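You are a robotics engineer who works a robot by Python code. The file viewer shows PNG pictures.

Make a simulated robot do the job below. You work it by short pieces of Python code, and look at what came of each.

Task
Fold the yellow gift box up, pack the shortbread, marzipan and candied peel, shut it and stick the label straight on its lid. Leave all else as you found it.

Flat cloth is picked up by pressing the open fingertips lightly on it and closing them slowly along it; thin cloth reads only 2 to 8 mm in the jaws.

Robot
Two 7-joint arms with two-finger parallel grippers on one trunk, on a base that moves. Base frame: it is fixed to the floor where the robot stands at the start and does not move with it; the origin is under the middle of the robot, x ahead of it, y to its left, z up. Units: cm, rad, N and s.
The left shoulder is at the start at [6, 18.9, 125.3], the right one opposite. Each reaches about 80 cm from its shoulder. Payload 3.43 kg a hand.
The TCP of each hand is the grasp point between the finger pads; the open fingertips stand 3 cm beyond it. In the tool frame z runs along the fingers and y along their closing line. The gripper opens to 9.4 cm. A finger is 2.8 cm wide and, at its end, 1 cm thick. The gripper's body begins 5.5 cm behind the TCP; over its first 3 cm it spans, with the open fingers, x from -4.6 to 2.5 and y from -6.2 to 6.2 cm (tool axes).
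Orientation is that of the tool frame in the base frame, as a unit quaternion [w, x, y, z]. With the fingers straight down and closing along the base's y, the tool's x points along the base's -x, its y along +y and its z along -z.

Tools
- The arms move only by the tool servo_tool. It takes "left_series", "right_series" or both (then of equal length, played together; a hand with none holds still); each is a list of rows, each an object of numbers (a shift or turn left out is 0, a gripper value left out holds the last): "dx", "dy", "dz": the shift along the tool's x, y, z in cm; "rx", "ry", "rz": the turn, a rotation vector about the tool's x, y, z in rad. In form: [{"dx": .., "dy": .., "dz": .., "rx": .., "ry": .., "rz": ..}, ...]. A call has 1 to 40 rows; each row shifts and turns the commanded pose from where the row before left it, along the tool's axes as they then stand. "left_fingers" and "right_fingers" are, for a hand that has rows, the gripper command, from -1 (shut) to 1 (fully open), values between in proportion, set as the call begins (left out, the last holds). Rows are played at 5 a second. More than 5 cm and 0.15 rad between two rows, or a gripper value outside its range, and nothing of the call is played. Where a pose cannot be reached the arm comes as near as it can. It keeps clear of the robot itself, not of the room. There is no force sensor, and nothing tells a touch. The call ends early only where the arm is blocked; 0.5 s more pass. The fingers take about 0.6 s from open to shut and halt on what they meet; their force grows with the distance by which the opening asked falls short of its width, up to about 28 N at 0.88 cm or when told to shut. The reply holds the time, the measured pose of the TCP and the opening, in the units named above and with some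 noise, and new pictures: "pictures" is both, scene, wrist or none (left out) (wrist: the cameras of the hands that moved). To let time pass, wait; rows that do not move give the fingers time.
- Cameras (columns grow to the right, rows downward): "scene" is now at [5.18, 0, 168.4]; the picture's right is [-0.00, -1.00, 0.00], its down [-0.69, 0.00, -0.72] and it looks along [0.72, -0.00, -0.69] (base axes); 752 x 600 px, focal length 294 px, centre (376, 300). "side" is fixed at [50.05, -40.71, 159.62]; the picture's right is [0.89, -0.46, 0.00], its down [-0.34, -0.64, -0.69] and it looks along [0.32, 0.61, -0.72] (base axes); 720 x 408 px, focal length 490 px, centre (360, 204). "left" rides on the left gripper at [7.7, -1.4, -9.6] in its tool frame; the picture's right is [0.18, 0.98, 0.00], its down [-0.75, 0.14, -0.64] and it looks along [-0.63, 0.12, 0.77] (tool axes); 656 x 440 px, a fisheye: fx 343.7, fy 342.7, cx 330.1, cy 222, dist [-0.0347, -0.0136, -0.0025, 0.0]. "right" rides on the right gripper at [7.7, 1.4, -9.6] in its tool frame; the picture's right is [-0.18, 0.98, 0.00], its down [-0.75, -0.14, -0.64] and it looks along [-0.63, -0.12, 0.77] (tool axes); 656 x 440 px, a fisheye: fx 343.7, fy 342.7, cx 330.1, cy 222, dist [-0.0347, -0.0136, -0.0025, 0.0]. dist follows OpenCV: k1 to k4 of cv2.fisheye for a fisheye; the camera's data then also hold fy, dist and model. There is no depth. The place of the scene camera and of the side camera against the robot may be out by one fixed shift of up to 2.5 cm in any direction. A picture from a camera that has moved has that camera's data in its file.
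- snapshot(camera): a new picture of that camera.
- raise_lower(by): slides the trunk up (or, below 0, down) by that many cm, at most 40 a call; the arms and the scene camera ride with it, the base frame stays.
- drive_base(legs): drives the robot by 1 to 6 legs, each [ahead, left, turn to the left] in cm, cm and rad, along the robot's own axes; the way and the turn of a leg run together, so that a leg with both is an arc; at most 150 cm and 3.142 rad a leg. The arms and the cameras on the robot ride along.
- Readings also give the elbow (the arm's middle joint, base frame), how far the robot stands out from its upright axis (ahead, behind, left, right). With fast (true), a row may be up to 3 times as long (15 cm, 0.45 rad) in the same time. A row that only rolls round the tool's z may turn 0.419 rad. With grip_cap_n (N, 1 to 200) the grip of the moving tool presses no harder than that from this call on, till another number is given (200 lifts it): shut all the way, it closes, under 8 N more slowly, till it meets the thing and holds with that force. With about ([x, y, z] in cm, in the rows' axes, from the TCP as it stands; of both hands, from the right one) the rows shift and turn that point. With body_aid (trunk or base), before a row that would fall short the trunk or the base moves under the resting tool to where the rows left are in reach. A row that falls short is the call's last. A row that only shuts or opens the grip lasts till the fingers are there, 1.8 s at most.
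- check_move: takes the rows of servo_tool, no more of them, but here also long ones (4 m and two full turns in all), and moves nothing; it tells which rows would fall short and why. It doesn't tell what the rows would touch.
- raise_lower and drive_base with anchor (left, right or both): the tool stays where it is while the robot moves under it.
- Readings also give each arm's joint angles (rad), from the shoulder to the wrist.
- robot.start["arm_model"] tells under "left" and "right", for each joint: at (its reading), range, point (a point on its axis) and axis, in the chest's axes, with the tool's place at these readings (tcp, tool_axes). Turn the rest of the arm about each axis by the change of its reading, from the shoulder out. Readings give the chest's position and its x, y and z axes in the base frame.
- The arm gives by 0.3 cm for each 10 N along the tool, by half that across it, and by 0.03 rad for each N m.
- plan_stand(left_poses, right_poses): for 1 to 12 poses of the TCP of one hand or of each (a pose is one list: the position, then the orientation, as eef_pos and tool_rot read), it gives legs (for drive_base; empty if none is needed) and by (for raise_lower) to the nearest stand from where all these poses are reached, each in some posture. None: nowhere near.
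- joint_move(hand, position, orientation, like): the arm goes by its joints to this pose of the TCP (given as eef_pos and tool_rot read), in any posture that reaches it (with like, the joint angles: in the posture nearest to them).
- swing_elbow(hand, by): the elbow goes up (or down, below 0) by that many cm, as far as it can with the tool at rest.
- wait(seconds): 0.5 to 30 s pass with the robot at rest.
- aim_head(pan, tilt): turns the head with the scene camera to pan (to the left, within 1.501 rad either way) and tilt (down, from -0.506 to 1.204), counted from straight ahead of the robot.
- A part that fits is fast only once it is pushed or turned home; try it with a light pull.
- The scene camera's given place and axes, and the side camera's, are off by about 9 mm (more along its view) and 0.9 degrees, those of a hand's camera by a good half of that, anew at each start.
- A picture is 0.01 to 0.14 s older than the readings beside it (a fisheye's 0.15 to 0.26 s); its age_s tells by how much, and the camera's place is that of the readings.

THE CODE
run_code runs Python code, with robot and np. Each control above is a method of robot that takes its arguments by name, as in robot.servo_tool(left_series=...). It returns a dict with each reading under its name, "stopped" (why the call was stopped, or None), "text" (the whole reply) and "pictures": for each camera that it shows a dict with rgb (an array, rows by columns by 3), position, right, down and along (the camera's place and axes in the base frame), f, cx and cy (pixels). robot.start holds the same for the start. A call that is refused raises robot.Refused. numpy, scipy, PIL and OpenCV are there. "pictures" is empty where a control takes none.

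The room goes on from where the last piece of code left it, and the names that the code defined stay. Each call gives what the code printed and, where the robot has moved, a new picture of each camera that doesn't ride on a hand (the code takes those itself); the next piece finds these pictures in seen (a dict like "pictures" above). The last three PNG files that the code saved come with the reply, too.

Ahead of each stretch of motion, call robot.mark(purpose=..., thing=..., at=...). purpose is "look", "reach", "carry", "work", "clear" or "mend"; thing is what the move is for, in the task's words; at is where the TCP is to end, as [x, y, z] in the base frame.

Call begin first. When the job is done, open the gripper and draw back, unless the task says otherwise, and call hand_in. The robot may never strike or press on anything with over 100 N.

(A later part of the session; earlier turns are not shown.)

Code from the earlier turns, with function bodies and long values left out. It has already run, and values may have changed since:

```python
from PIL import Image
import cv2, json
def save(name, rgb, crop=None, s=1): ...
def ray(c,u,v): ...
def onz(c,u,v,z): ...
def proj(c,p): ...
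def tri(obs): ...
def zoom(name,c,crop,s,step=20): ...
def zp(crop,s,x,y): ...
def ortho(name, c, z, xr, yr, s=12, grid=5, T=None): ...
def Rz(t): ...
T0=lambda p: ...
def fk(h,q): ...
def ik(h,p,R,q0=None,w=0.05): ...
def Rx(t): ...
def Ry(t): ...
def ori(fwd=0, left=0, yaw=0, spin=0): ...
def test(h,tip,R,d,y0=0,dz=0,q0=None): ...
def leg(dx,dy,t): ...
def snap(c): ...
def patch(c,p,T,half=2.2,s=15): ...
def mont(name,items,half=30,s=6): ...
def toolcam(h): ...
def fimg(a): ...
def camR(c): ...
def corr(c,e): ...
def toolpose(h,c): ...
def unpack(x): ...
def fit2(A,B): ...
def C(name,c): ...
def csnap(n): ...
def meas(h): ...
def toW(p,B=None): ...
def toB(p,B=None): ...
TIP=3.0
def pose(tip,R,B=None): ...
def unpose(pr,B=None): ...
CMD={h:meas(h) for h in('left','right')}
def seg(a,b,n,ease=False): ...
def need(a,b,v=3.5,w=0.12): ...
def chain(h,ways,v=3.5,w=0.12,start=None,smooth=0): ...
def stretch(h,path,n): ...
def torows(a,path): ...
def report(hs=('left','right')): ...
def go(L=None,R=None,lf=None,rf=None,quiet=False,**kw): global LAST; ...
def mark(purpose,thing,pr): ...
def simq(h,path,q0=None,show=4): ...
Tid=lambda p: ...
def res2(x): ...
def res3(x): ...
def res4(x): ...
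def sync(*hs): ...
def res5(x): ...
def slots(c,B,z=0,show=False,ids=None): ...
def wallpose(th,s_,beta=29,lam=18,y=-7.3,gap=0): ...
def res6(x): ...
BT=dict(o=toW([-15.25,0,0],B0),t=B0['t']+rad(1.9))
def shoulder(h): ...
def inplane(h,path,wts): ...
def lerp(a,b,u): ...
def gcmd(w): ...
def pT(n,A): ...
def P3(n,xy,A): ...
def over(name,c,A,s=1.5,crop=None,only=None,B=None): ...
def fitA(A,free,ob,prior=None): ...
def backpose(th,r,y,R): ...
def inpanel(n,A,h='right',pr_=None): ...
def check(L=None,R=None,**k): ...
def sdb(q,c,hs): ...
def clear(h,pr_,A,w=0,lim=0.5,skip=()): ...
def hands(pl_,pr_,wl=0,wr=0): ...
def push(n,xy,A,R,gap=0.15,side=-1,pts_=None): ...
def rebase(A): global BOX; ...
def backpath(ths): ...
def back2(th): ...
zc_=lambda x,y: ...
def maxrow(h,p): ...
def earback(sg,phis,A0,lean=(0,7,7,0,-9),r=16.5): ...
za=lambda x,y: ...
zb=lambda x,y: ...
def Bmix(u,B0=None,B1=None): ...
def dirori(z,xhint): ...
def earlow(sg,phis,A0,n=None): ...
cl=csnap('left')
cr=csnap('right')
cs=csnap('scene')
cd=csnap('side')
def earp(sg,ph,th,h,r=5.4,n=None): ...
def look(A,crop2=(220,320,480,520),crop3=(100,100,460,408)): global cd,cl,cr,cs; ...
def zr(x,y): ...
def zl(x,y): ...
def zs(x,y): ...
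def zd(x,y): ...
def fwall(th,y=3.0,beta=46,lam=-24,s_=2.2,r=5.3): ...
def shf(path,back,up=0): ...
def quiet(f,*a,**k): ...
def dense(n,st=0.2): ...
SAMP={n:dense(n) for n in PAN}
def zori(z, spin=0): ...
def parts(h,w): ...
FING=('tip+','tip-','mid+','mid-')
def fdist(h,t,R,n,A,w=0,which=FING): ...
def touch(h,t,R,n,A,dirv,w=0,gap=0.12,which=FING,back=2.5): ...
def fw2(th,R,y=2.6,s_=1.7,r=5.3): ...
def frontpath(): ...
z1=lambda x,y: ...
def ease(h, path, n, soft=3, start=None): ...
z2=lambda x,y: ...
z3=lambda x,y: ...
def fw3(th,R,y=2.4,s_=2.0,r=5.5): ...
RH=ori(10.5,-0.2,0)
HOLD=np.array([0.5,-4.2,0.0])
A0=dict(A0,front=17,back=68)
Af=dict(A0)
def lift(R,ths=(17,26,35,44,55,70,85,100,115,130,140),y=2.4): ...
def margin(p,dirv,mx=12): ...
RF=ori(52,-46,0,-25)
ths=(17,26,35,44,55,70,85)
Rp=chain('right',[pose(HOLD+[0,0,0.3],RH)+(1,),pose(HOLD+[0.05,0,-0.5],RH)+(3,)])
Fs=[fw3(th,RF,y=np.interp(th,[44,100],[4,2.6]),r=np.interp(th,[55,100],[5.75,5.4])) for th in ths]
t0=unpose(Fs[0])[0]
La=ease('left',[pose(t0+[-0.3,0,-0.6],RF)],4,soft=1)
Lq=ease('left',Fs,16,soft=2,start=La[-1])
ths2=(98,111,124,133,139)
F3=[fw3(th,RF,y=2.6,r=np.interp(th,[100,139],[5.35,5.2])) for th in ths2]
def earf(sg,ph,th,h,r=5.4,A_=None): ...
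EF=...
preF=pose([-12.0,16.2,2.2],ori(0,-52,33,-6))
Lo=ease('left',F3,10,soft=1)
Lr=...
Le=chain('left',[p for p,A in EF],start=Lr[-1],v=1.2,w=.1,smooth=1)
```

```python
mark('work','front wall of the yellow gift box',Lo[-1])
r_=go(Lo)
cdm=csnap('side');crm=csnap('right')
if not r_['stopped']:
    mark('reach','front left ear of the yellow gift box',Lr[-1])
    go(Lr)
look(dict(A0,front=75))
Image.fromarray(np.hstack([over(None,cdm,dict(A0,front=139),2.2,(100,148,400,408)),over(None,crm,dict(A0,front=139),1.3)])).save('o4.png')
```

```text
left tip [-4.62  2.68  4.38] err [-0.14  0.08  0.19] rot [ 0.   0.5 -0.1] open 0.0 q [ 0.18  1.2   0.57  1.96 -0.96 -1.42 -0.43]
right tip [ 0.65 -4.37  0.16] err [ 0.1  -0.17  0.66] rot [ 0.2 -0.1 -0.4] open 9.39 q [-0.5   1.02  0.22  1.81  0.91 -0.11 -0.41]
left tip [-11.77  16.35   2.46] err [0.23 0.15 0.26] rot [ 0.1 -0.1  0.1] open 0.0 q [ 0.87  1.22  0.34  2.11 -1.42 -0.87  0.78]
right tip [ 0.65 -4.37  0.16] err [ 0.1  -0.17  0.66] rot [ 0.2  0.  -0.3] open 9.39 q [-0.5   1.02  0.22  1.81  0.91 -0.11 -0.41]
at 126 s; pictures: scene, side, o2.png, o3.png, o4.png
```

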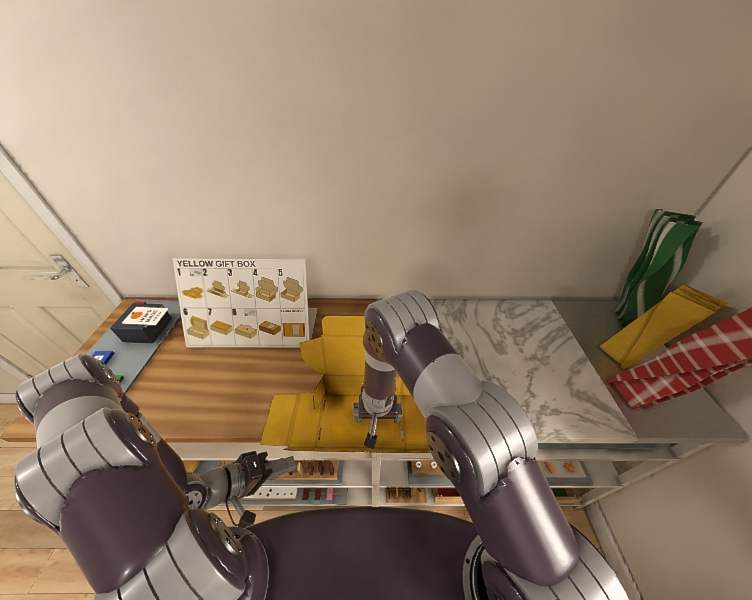

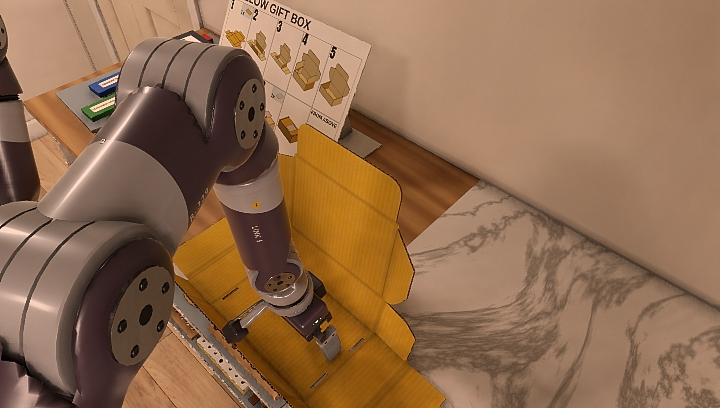

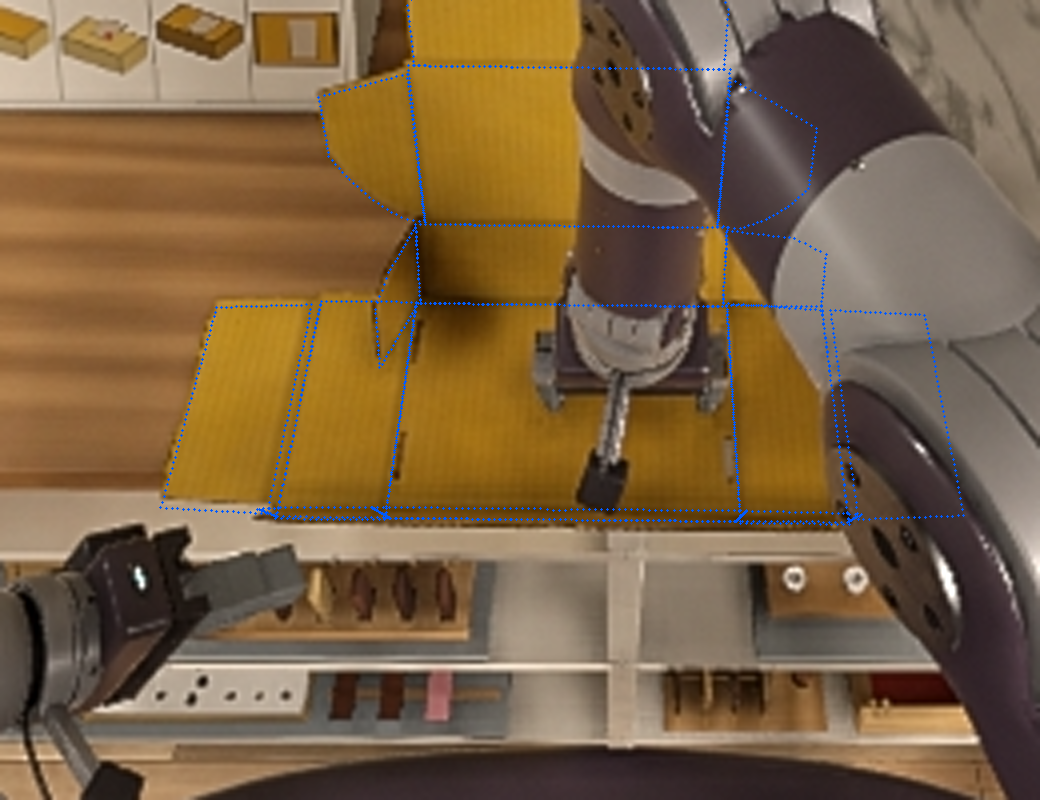

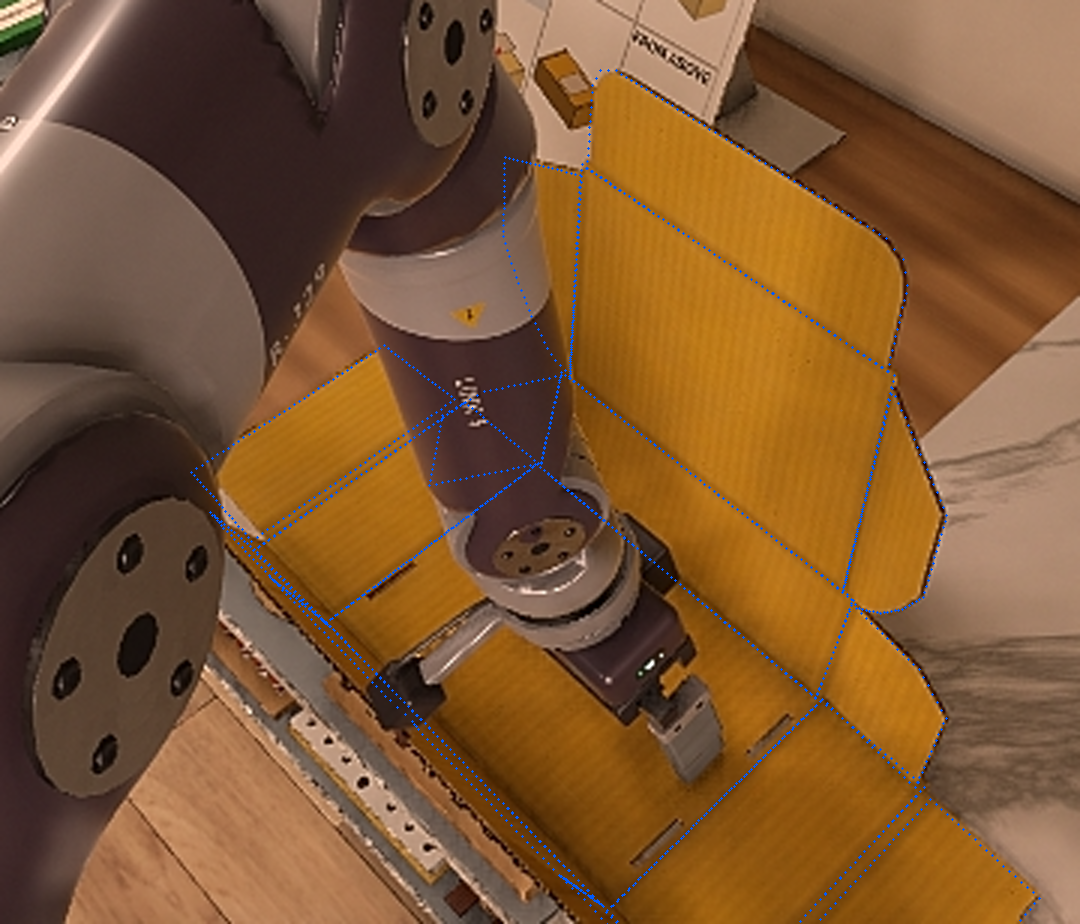

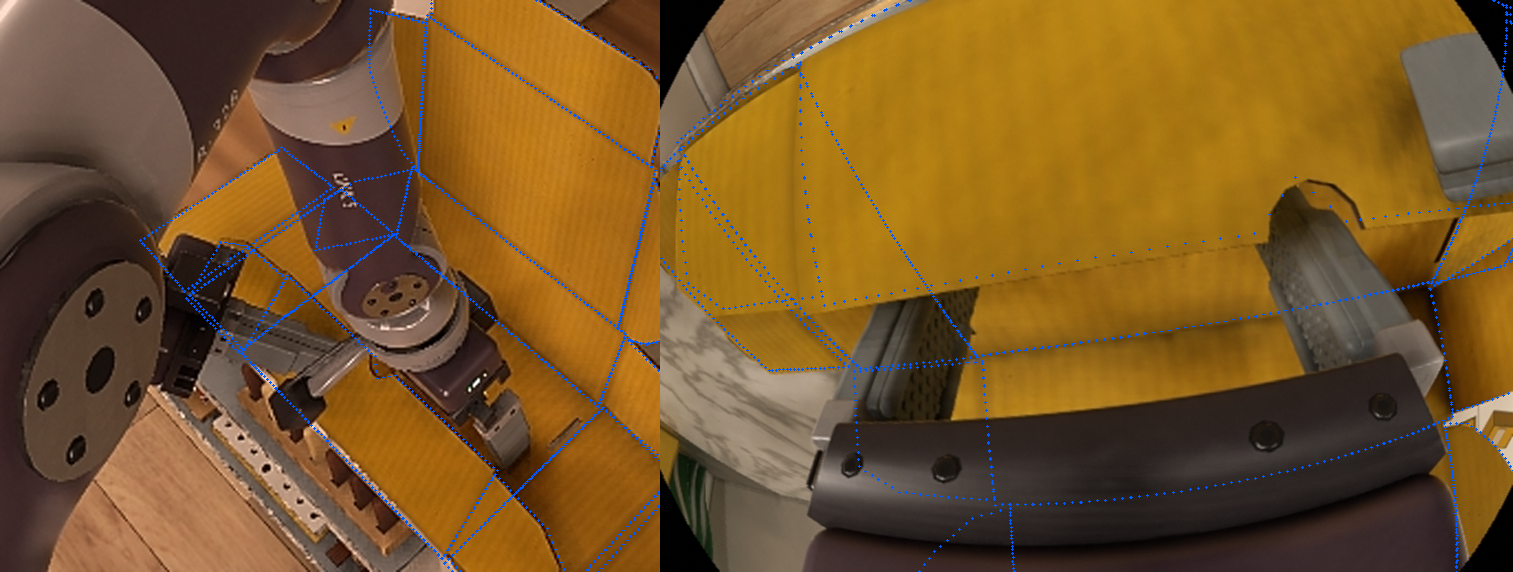

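```python
A0=rebase(dict(A0,x=0.15,y=-0.15,yaw=-0.6));A0['front']=67
sync('left')
EF=[earf(1,ph,th,h,r) for ph,th,h,r in[(0,70,2.2,5.5),(15,76,2.0,5.4),(30,78,2.1,5.4),(45,79,2.2,5.4),(60,79,2.4,5.4),(75,78,2.6,5.4),(90,77,2.6,5.4),(104,75,2.5,5.3),(118,73,2.4,5.3),(131,71,2.2,5.3),(143,69,2.0,5.3),(153,67,2.0,5.3)]]
print([unpose(p)[0].round(1).tolist() for p,A in EF])
Le=ease('left',[p for p,A in EF],21,soft=1);print(maxrow('left',Le),str(quiet(check,L=Le))[:80],[clear('left',p,dict(A0,efL=90),0,0.5,skip=('efL','front')) for p in Le])
mark('work','front left ear of the yellow gift box',Le[-1])
go(Le)
look(dict(A0,front=67,efL=153))
```

```text
box in T [4.74 2.78 0.  ] -1.0
[[-10.0, 16.8, 1.3], [-8.2, 16.9, 1.8], [-6.5, 16.7, 2.2], [-5.1, 15.9, 2.6], [-3.9, 14.8, 3.0], [-3.2, 13.3, 3.4], [-2.9, 11.9, 3.6], [-3.1, 10.7, 3.6], [-3.4, 9.6, 3.6], [-3.9, 8.6, 3.4], [-4.6, 7.7, 3.2], [-5.3, 7.1, 3.0]]
(np.float64(1.04), np.float64(0.048)) every row is in reach [[], [], [], [], [], [], [], [], [], [], [], [], [], [], [], [], [], [], [], [], []]
left tip [-5.49  7.11  2.85] err [-0.21  0.04 -0.15] rot [ 0.1  0.3 -0. ] open 0.0 q [ 0.27  1.35  0.03  1.74 -2.1  -1.    1.6 ]
right tip [ 0.6  -4.11 -0.05] err [ 0.15 -0.06  0.45] rot [ 0.2  0.  -0.4] open 9.39 q [-0.5   1.02  0.22  1.81  0.91 -0.11 -0.41]
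at 130 s; pictures: scene, side, o1.png, o2.png, o3.png
```

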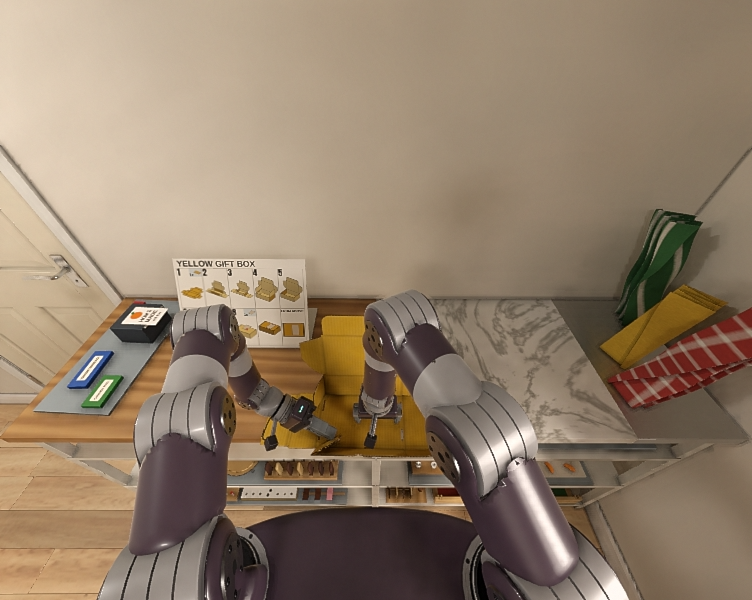

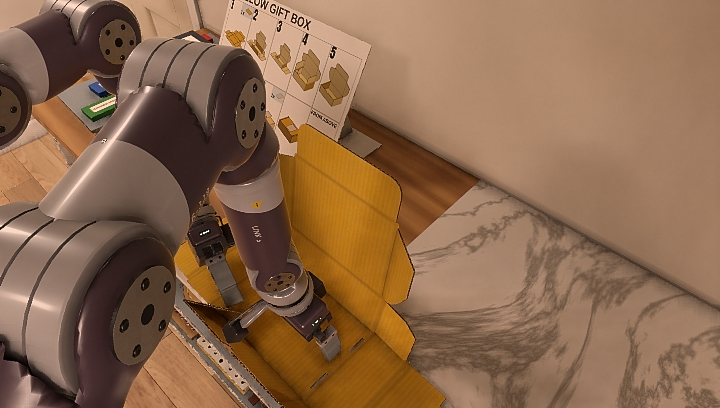

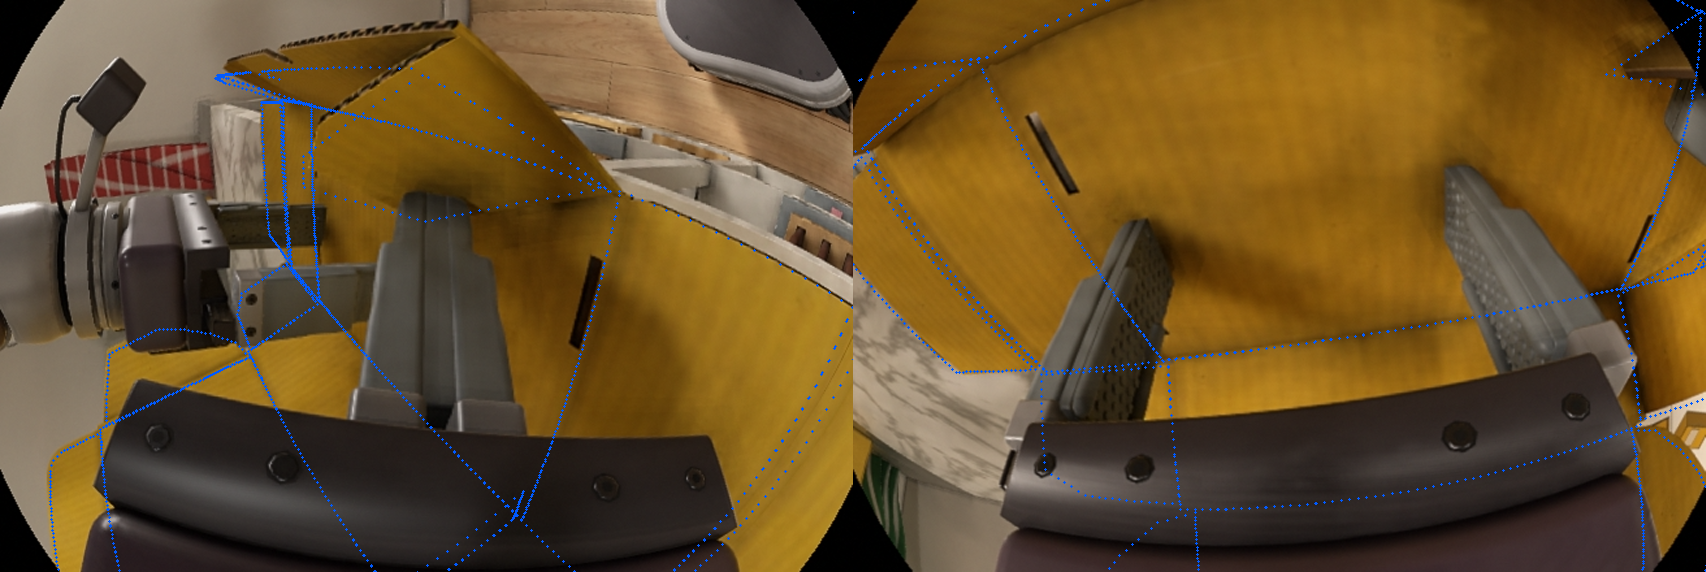

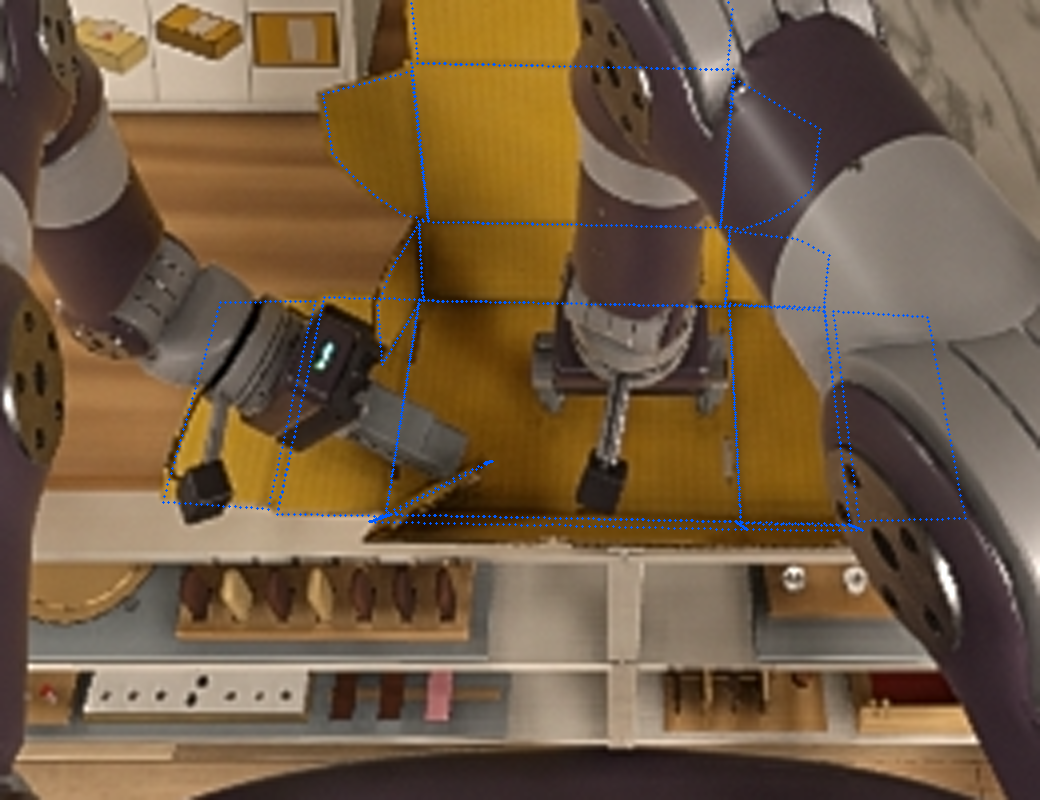

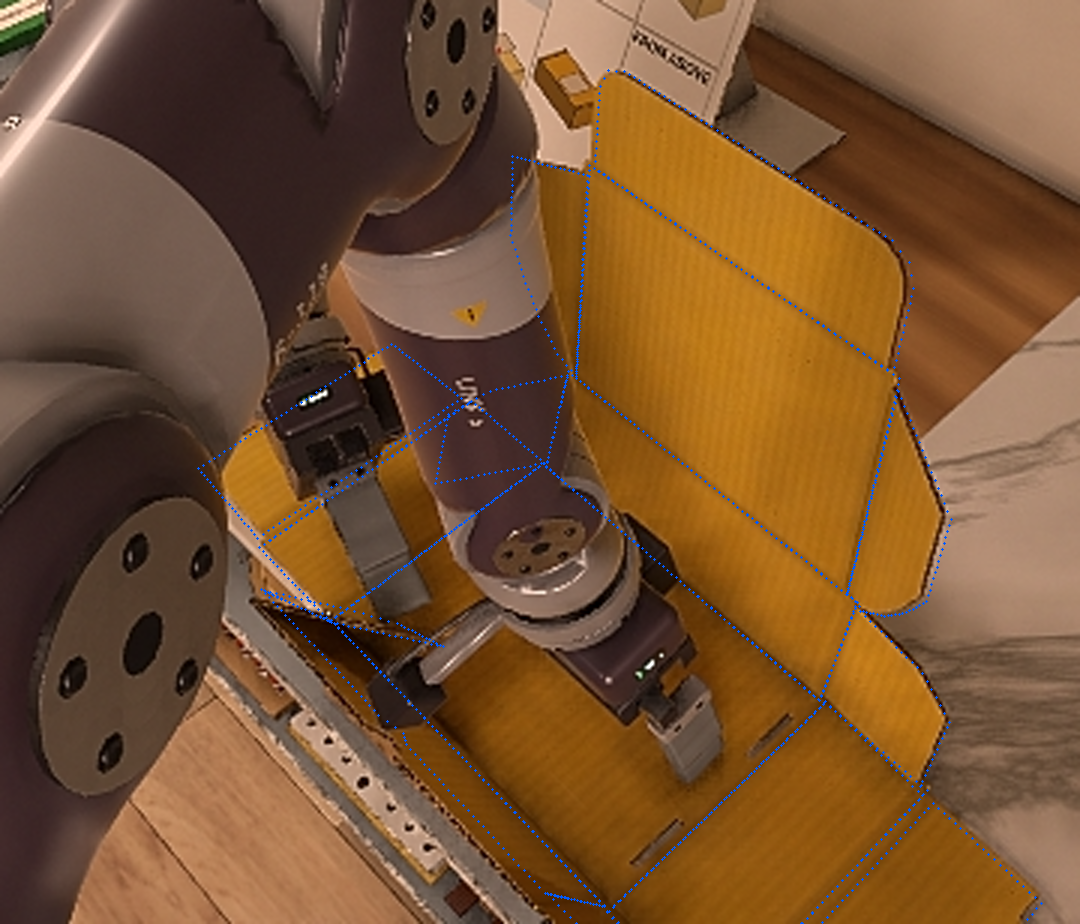

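```python
ob=[(cl,'front',(-14.65,11.3),zl(460,24)),(cl,'efL',(-14.1,16.2),zl(318,124)),(cl,'base',(-7.6,11.6),zl(630,195)),(cl,'base',(-4,11.08),zl(586,302)),
(cd,'front',(-14.65,11.3),zd(254,600)),(cd,'base',(-7.6,11.6),zd(328,614)),(cd,'base',(-4,-11.08),zd(657,845)),(cd,'base',(4,-11.08),zd(770,735)),(cd,'inR',(7.1,-26.35),zd(1036,893)),
(cs,'front',(-14.65,11.3),zs(365,540)),(cs,'base',(4,11.08),zs(417,340)),(cs,'inL',(-7.1,26.35),zs(164,499)),(cr,'base',(-4,-11.08),zr(1052,153)),(cr,'base',(4,11.08),zr(1641,238)),(cr,'outR',(7.7,-18.7),zr(958,372))]
A1=fitA(dict(A0,front=56,efL=147),['x','y','yaw','front','efL'],ob);print(inpanel('efL',A1,'left'))
A0=rebase(A1)
def tabled(h,pr_,w=0):
    G=np.array([[a,b,c] for a in np.linspace(-1,1,5) for b in np.linspace(-1,1,7) for c in np.linspace(-1,1,9)]);out={}
    for k,(c,hs) in parts(h,w).items():
        q=toB((c+G*hs)@pr_[1].T+pr_[0],BT);dx=-q[:,0];dz=q[:,2]+0.17
        out[k]=np.where((dx>0)&(dz>0),np.hypot(dx,dz),np.maximum(dx,dz)).min()
    k=min(out,key=out.get);return k,round(float(out[k]),2)
def sideA(sg,t1,al,A_=None,f=0.53):
    s='L' if sg>0 else 'R';return dict(A_ or A0,**{'out'+s:t1,'top'+s:al*f,'in'+s:al*(1-f)})
def sidep(h,sg,t1,al,rho,X,R):
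    n='inL' if sg>0 else 'inR';A=sideA(sg,t1,al);t=P3(n,(X,sg*(19.35+rho)),A)
    return pose(touch(h,t,R,n,A,pT(n,A)[0][:,2],back=5),R),A
for tilt,yaw,spin,X in[(52,6,15,-7.1),(52,0,20,-7.2),(50,0,0,-7.3),(54,4,25,-7.0)]:
    R=ori(0,-tilt,yaw,spin);p,A=sidep('left',1,0,0,5.6,X,R);t=unpose(p)[0]
    pre=pose(t+[0,2.2,0.0],R)
    print(tilt,yaw,spin,t.round(2),tabled('left',p),tabled('left',pre),clear('left',pre,A,0,0.6),inpanel('inL',A,'left',p)[1:5].tolist())
# table edge overlay
Ed=toW(np.stack([np.zeros(80),np.linspace(-30,70,80),np.full(80,-0.17)],1),BT)
im=[]
for c,s_,crop in[(cl,1.3,(0,0,656,440)),(cs,4,(200,380,400,523))]:
    a=over(None,c,A0,s_,crop,only=['inL','outL'])
    for u,v in (proj(c,Ed)+.5-crop[:2])*s_:
        if abs(u)<4000 and abs(v)<4000: cv2.circle(a,(int(u),int(v)),2,(255,0,0),-1)
    im.append(a[:572])
Image.fromarray(np.hstack(im)).save('o1.png')
```

```text
{'x': 0.08, 'y': 0.35, 'yaw': -0.02, 'front': 58.58, 'efL': 152.71} res [-7. -1. -4. -1. -1.  6.  2.  6. -3.  0.  0.  1. -1.  0. -1.  1.  0.  1.
 -1. -0. -1.  1. -1.  0. -1. -1.  1.  2. 72.  0.]
[[ -9.1  16.9  -0.8]
 [-10.5  16.7  -0.1]
 [ -9.   15.5   0. ]
 [ -9.2  18.2  -1.7]
 [ -7.7  17.   -1.6]
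 [ -8.   15.4  -3.4]]
box in T [4.83 3.13 0.  ] -1.0
52 6 15 [-7.1  24.95 -3.52] ('blk', -0.65) ('blk', -0.65) [] [[-8.0, 24.0, -2.3], [-8.6, 25.2, -3.9], [-5.6, 24.7, -2.9], [-6.2, 25.9, -4.4]]
52 0 20 [-7.2  24.95 -3.6 ] ('blk', -0.98) ('blk', -0.98) [] [[-8.1, 24.1, -2.4], [-8.8, 25.3, -3.8], [-5.6, 24.6, -3.1], [-6.3, 25.8, -4.5]]
50 0 0 [-7.3  24.95 -3.64] ('body', -0.74) ('body', -0.78) [] [[-8.6, 24.3, -2.7], [-8.6, 25.6, -4.3], [-6.0, 24.3, -2.7], [-6.0, 25.6, -4.3]]
54 4 25 [-7.   24.95 -3.59] ('blk', -0.99) ('blk', -1.03) [] [[-7.7, 24.0, -2.3], [-8.6, 25.0, -3.7], [-5.4, 24.9, -3.2], [-6.3, 25.9, -4.6]]
at 130 s; pictures: o1.png
```

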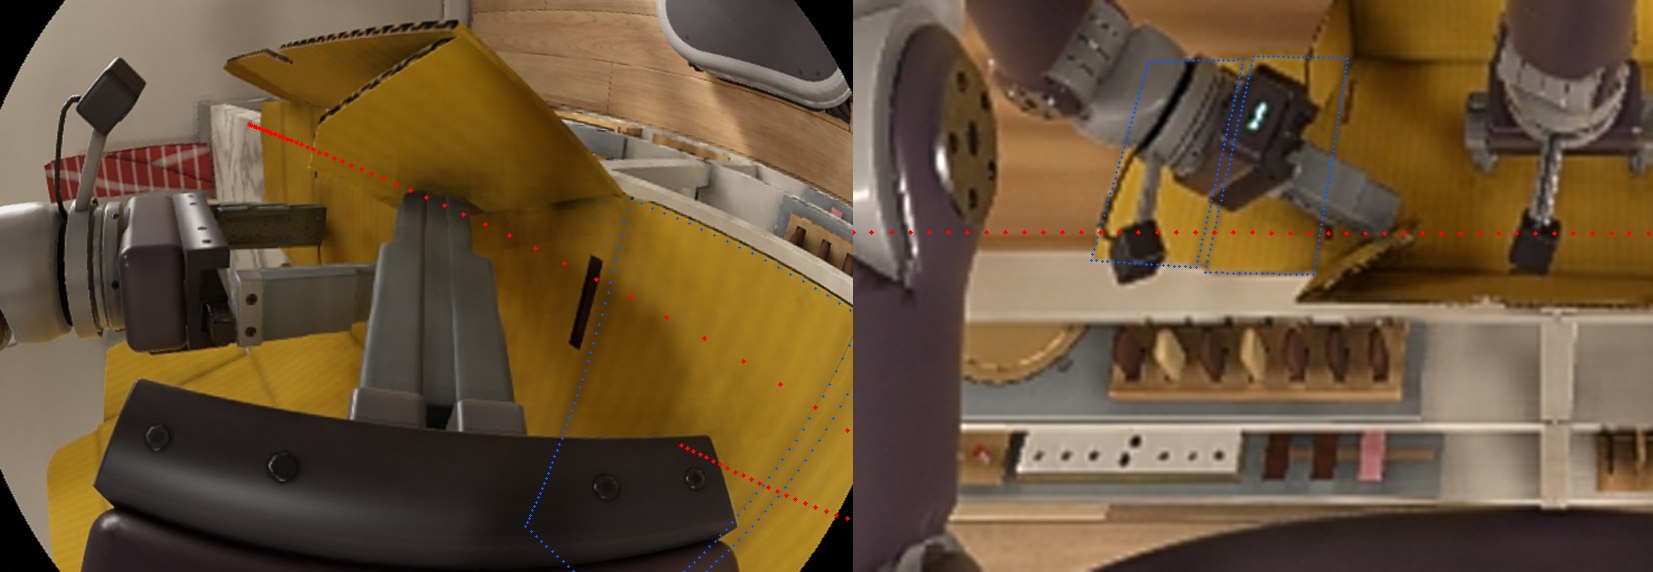

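```python
A0=dict(A0,front=62,efL=76)
def under(h,t,R,sg,A):
    # how far the finger reaches under the inner panel: (along Y from the far edge, along X from the front edge)
    n='inL' if sg>0 else 'inR';xy=SAMP[n];Pw=P3(n,xy,A);P_=parts(h,0);hit=np.zeros(len(xy),bool)
    for dz in np.arange(0,3.0,0.2):
        q=(Pw-[0,0,dz]-(t-TIP*R[:,2]))@R
        for k in FING: hit|=sdb(q,*P_[k])<0
    if not hit.any(): return 0,0
    e=xy[hit&(abs(xy[:,1])>26.3)]
    return round(26.35-abs(xy[hit,1]).min(),1),round(e[:,0].max()+7.1,1) if len(e) else 0
res=[]
for tilt in(44,48,52):
  for yaw in(0,10,18):
    for spin in(-15,0,15):
      for X in(-6.9,-7.3):
        R=ori(0,-tilt,yaw,spin);p,A=sidep('left',1,0,0,6.2,X,R);t=unpose(p)[0]
        pre=pose(t+np.array([R[0,2],R[1,2],0])/np.hypot(R[0,2],R[1,2])*-1.6,R)
        res.append((min(tabled('left',p)[1],tabled('left',pre)[1]),tilt,yaw,spin,X,t.round(1).tolist(),tabled('left',p),under('left',t,R,1,A)))
for r_ in sorted(res,key=lambda r:-min(r[0],0.55)-0.3*r[7][1])[:16]: print(r_)
```

```text
(0.6, 44, 10, 0, -7.3, [-7.3, 25.5, -3.5], ('tip-', 0.6), (np.float64(1.3), np.float64(1.0)))
(0.69, 44, 18, -15, -7.3, [-7.3, 25.5, -3.7], ('tip+', 0.69), (np.float64(1.4), np.float64(0.9)))
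(0.56, 44, 18, 0, -7.3, [-7.3, 25.5, -3.4], ('tip-', 0.56), (np.float64(1.3), np.float64(0.9)))
(0.61, 48, 10, 0, -7.3, [-7.3, 25.5, -3.2], ('tip-', 0.61), (np.float64(1.3), np.float64(0.9)))
(0.68, 48, 18, -15, -7.3, [-7.3, 25.5, -3.4], ('tip+', 0.68), (np.float64(1.3), np.float64(0.9)))
(0.57, 48, 18, 0, -7.3, [-7.3, 25.5, -3.2], ('tip-', 0.57), (np.float64(1.3), np.float64(0.9)))
(0.62, 52, 10, 0, -7.3, [-7.3, 25.5, -3.0], ('tip-', 0.62), (np.float64(1.3), np.float64(0.9)))
(0.68, 52, 18, -15, -7.3, [-7.3, 25.5, -3.2], ('tip+', 0.68), (np.float64(1.3), np.float64(0.9)))
(0.59, 52, 18, 0, -7.3, [-7.3, 25.5, -2.9], ('tip-', 0.59), (np.float64(1.2), np.float64(0.9)))
(0.45, 52, 18, 15, -7.3, [-7.3, 25.5, -2.0], ('tip-', 0.45), (np.float64(1.3), np.float64(1.1)))
(0.44, 48, 18, 15, -7.3, [-7.3, 25.5, -3.1], ('tip-', 0.44), (np.float64(1.3), np.float64(1.1)))
(0.43, 44, 18, 15, -7.3, [-7.3, 25.5, -3.4], ('tip-', 0.43), (np.float64(1.4), np.float64(1.1)))
(0.36, 44, 10, 15, -7.3, [-7.3, 25.5, -3.4], ('mid-', 0.36), (np.float64(1.3), np.float64(1.1)))
(0.28, 48, 18, -15, -6.9, [-6.9, 25.5, -3.4], ('tip+', 0.28), (np.float64(1.3), np.float64(1.3)))
(0.28, 52, 18, -15, -6.9, [-6.9, 25.5, -3.2], ('tip+', 0.28), (np.float64(1.3), np.float64(1.3)))
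(0.29, 44, 18, -15, -6.9, [-6.9, 25.5, -3.7], ('tip+', 0.29), (np.float64(1.4), np.float64(1.2)))
at 130 s; pictures: none, as the robot has not moved
```

```python
RS=ori(0,-48,10,0)
hook,Ah=sidep('left',1,0,0,5.8,-7.25,RS);th_=unpose(hook)[0];print(th_,tabled('left',hook),under('left',th_,RS,1,Ah))
preS=pose(th_+[-0.9,2.3,0.2],RS)
ways=[earf(1,ph,th,h,r)[0]+(1,) for ph,th,h,r in[(141,61,1.6,5.5),(127,66,1.7,5.5),(112,71,1.8,5.5),(96,75,1.9,5.5),(78,76,2.0,5.5)]]
ways+=[pose([-4.2,16.5,3.0],ori(0,-52,8))+(2,),pose([-7.2,24,2.4],RS)+(3,),pose([-8.6,27.8,0.8],RS)+(2,),preS+(2,)]
Lp=chain('left',ways,smooth=1)
print(len(Lp),maxrow('left',Lp),[(tabled('left',p)[1],clear('left',p,A0,0,0.6,skip=('efL',))) for p in Lp]);simq('left',Lp);c_=str(quiet(check,L=Lp));print(c_[:100])
if 'every' in c_:
    mark('reach','left side wall of the yellow gift box',Lp[-1])
    go(Lp)
    look(A0)
    a=over(None,cl,A0,2.2,None)
    for u,v in (proj(cl,toW(np.stack([np.zeros(150),np.linspace(0,50,150),np.full(150,-0.17)],1),BT))+.5)*2.2:
        if abs(u)<4000 and abs(v)<4000: cv2.circle(a,(int(u),int(v)),1,(255,0,0),-1)
    Image.fromarray(a).save('o4.png')
```

```text
[-7.25       25.15       -3.57925355] ('tip-', 0.57) (np.float64(1.7), np.float64(1.0))
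14 (np.float64(2.66), np.float64(0.082)) [(2.63, []), (2.75, []), (2.68, []), (2.56, []), (2.49, []), (2.46, []), (2.4, []), (2.26, []), (2.08, []), (1.86, []), (1.79, []), (1.83, []), (1.65, []), (0.94, [])]
3 [ 0.43  1.31  0.05  1.79 -1.96 -0.96  1.57] 0.0 0.0 dq 0.05 wrist [ 38.  33. -23.]
7 [ 0.64  1.27  0.05  1.83 -2.07 -0.88  1.56] 0.0 0.0 dq 0.06 wrist [ 34.  40. -22.]
11 [ 0.86  1.36  0.    1.7  -2.32 -0.89  1.65] 0.0 0.0 dq 0.05 wrist [ 30.  47. -23.]
13 [ 0.86  1.48 -0.01  1.58 -2.32 -0.89  1.65] 0.0 0.0 dq 0.07 wrist [ 30.  47. -27.]
every row is in reach
left tip [-8.29 27.37 -3.5 ] err [-0.14 -0.08 -0.12] rot [-0.2  0.4  0. ] open 0.0 q [ 0.86  1.47  0.03  1.56 -2.33 -0.89  1.66]
right tip [ 0.51 -4.46 -0.05] err [ 0.15 -0.06  0.45] rot [ 0.2  0.  -0.4] open 9.39 q [-0.5   1.02  0.22  1.81  0.91 -0.11 -0.41]
at 134 s; pictures: scene, side, o2.png, o3.png, o4.png
```

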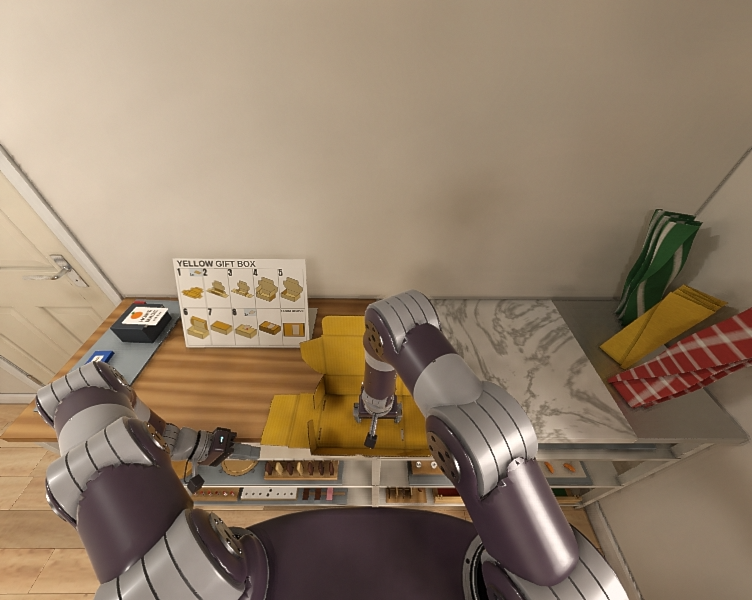

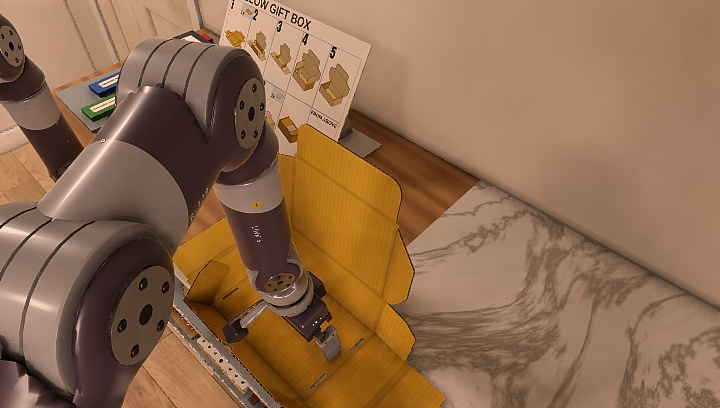

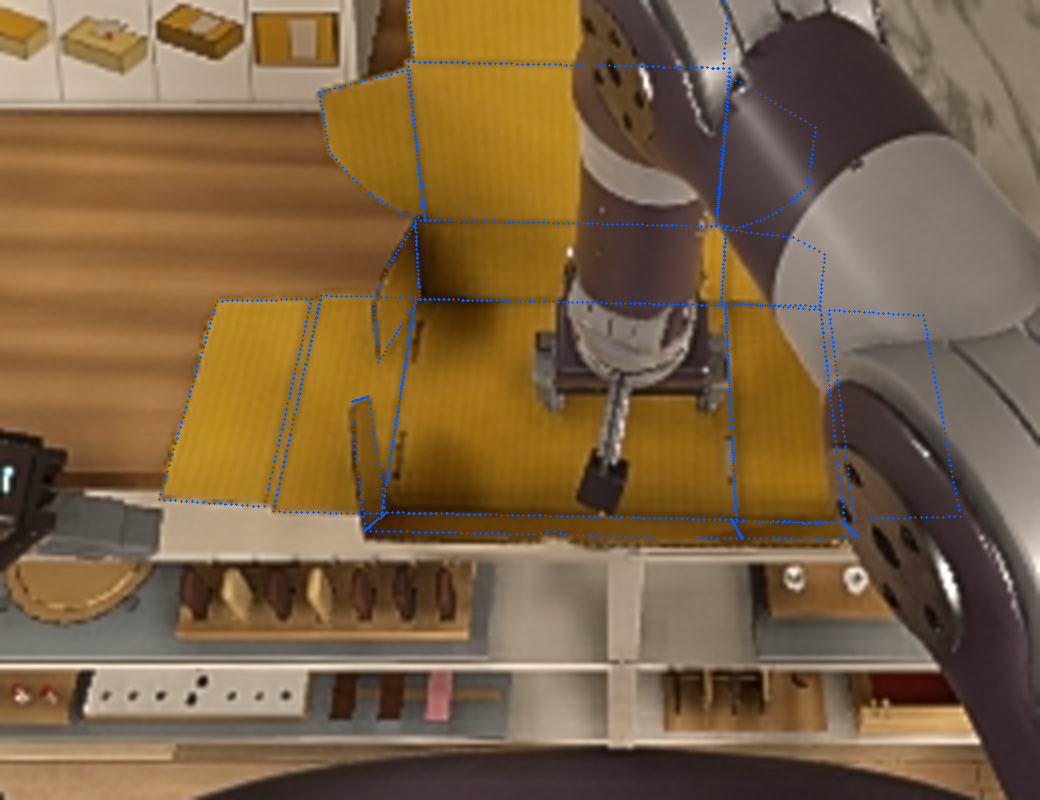

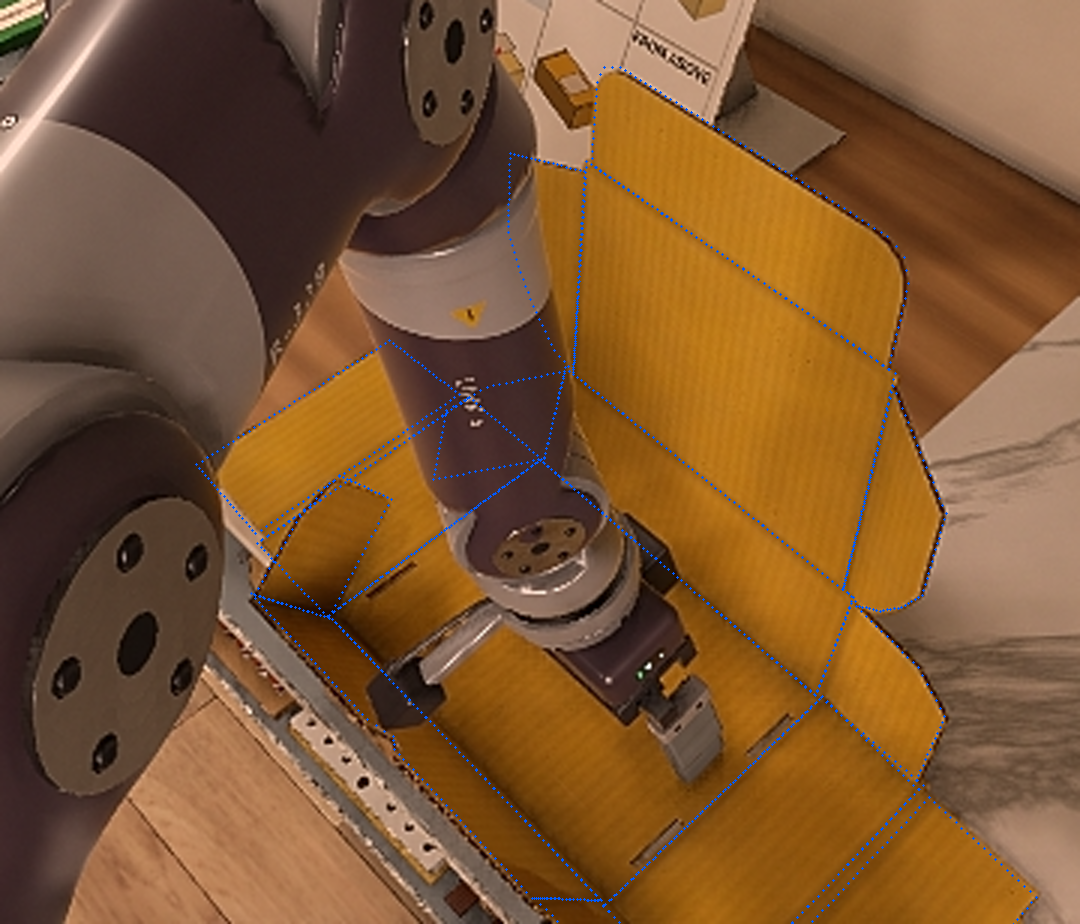

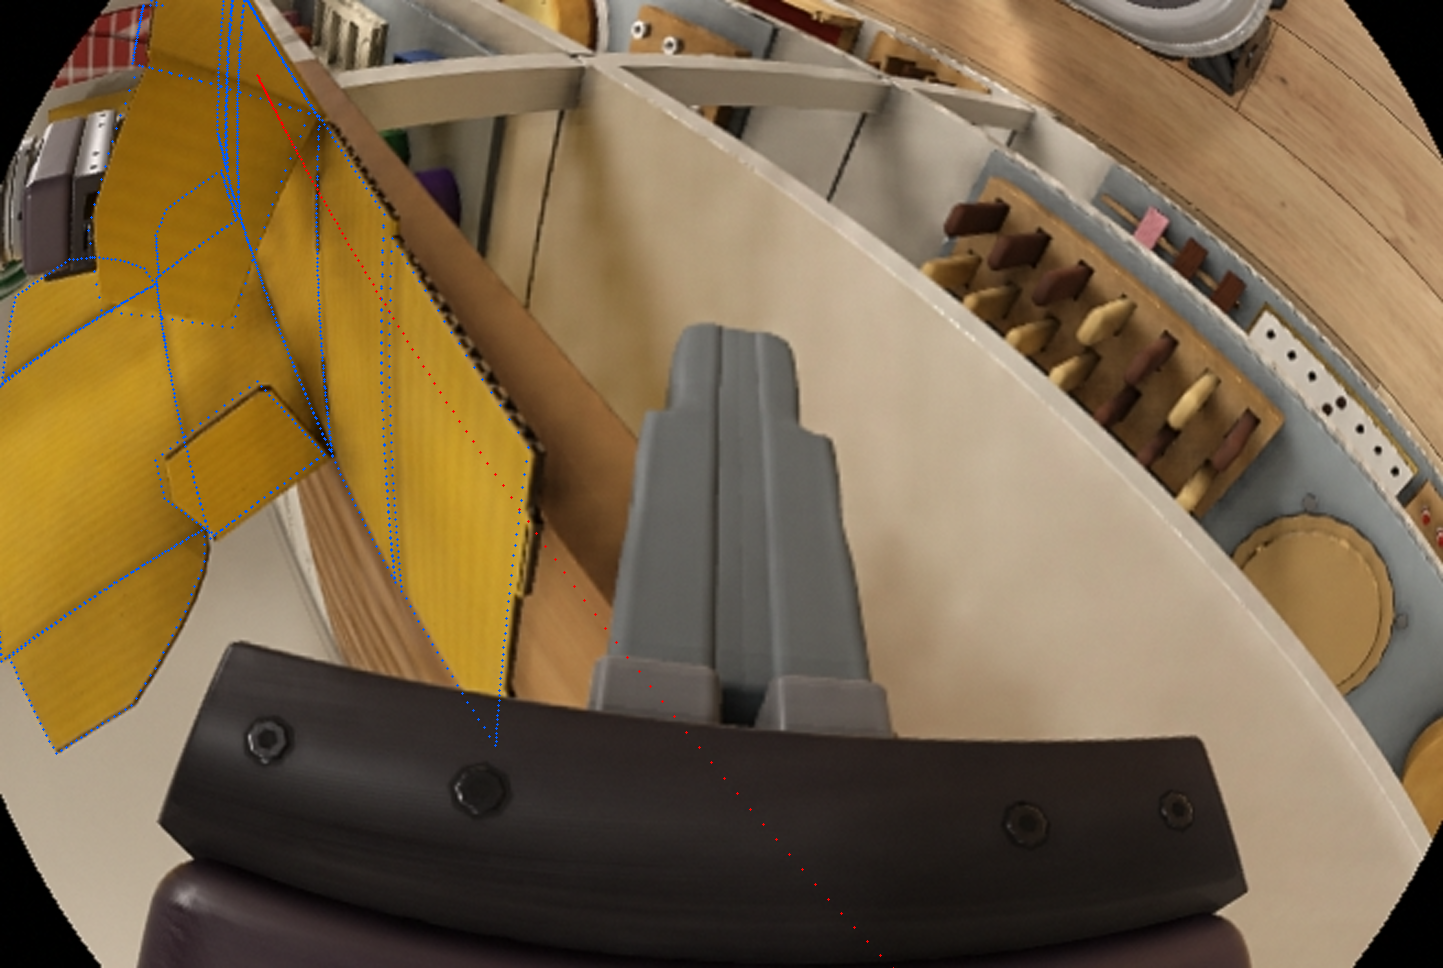

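```python
zoom('z1.png',cl,(200,150,320,330),6)
for zz in(-0.15,-0.35):
    print(zz,[toB(onz(cl,*zp((0,0,656,440),2.2,*uv),88.46+zz)).round(2).tolist() for uv in[(545,505),(610,590),(533,452),(541,457)]])
print(toB(cl['position']))
```

```text
-0.15 [[-6.33, 27.1, -0.15], [-6.41, 29.17, -0.15], [-7.12, 26.5, -0.15], [-7.25, 26.75, -0.15]]
-0.35 [[-5.95, 26.85, -0.35], [-6.03, 29.0, -0.35], [-6.77, 26.22, -0.35], [-6.9, 26.49, -0.35]]
[-16.70696771  33.84928235   5.23335751]
at 134 s; pictures: z1.png
```

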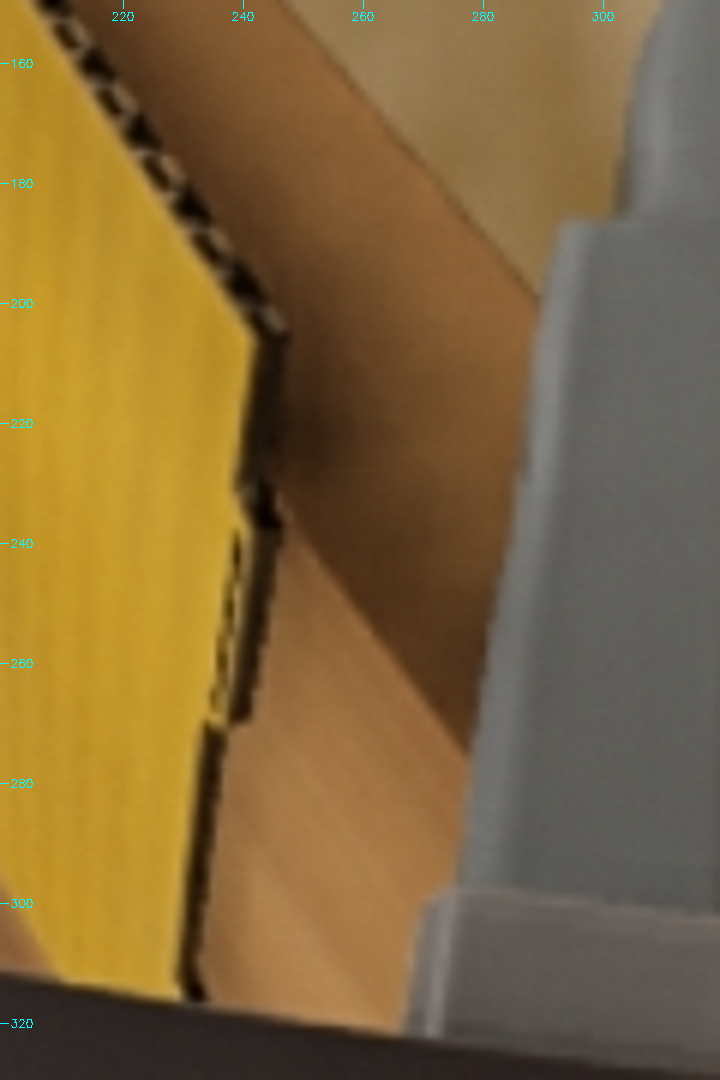

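```python
for zz in(-0.15,-0.25,-0.35):
    print(zz,'top corner, tab ends',[toB(onz(cl,*uv,88.46+zz)).round(2).tolist() for uv in[(241.3,205.5),(238.5,230.5),(233.5,269.5),(229,312)]])
    print('   bottom corner, table edge',[toB(onz(cl,*uv,88.46+zz-0.2)).round(2).tolist() for uv in[(247.3,204),(247,234.5),(276,273)]])
crop=(225,425,300,475);s_=14
a=over(None,cs,A0,s_,crop,only=['inL','outL']);pm,Rm=meas('left')
pts=np.array([[x,y,z] for x in(-1.35,1.35) for y,z in[(-1,3),(1,3),(-1.65,0.7),(1.65,0.7),(-1.65,-4)]])
for u,v in (proj(cs,pts@Rm.T+pm)+.5-crop[:2])*s_: cv2.circle(a,(int(u),int(v)),3,(255,0,0),-1)
for u,v in (proj(cs,toW(np.stack([np.zeros(50),np.linspace(15,45,50),np.full(50,-0.3)],1),BT))+.5-crop[:2])*s_: cv2.circle(a,(int(u),int(v)),2,(255,255,255),-1)
Image.fromarray(a).save('o1.png')
```

```text
-0.15 top corner, tab ends [[-7.07, 26.47, -0.15], [-5.61, 26.54, -0.15], [-2.62, 26.55, -0.15], [2.15, 26.57, -0.15]]
   bottom corner, table edge [[-7.16, 26.57, -0.35], [-5.64, 26.89, -0.35], [-5.71, 29.04, -0.35]]
-0.25 top corner, tab ends [[-6.89, 26.33, -0.25], [-5.4, 26.4, -0.25], [-2.36, 26.42, -0.25], [2.5, 26.44, -0.25]]
   bottom corner, table edge [[-6.99, 26.44, -0.45], [-5.44, 26.77, -0.45], [-5.51, 28.95, -0.45]]
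-0.35 top corner, tab ends [[-6.71, 26.2, -0.35], [-5.2, 26.26, -0.35], [-2.1, 26.28, -0.35], [2.85, 26.3, -0.35]]
   bottom corner, table edge [[-6.82, 26.31, -0.55], [-5.25, 26.65, -0.55], [-5.31, 28.87, -0.55]]
at 134 s; pictures: o1.png
```

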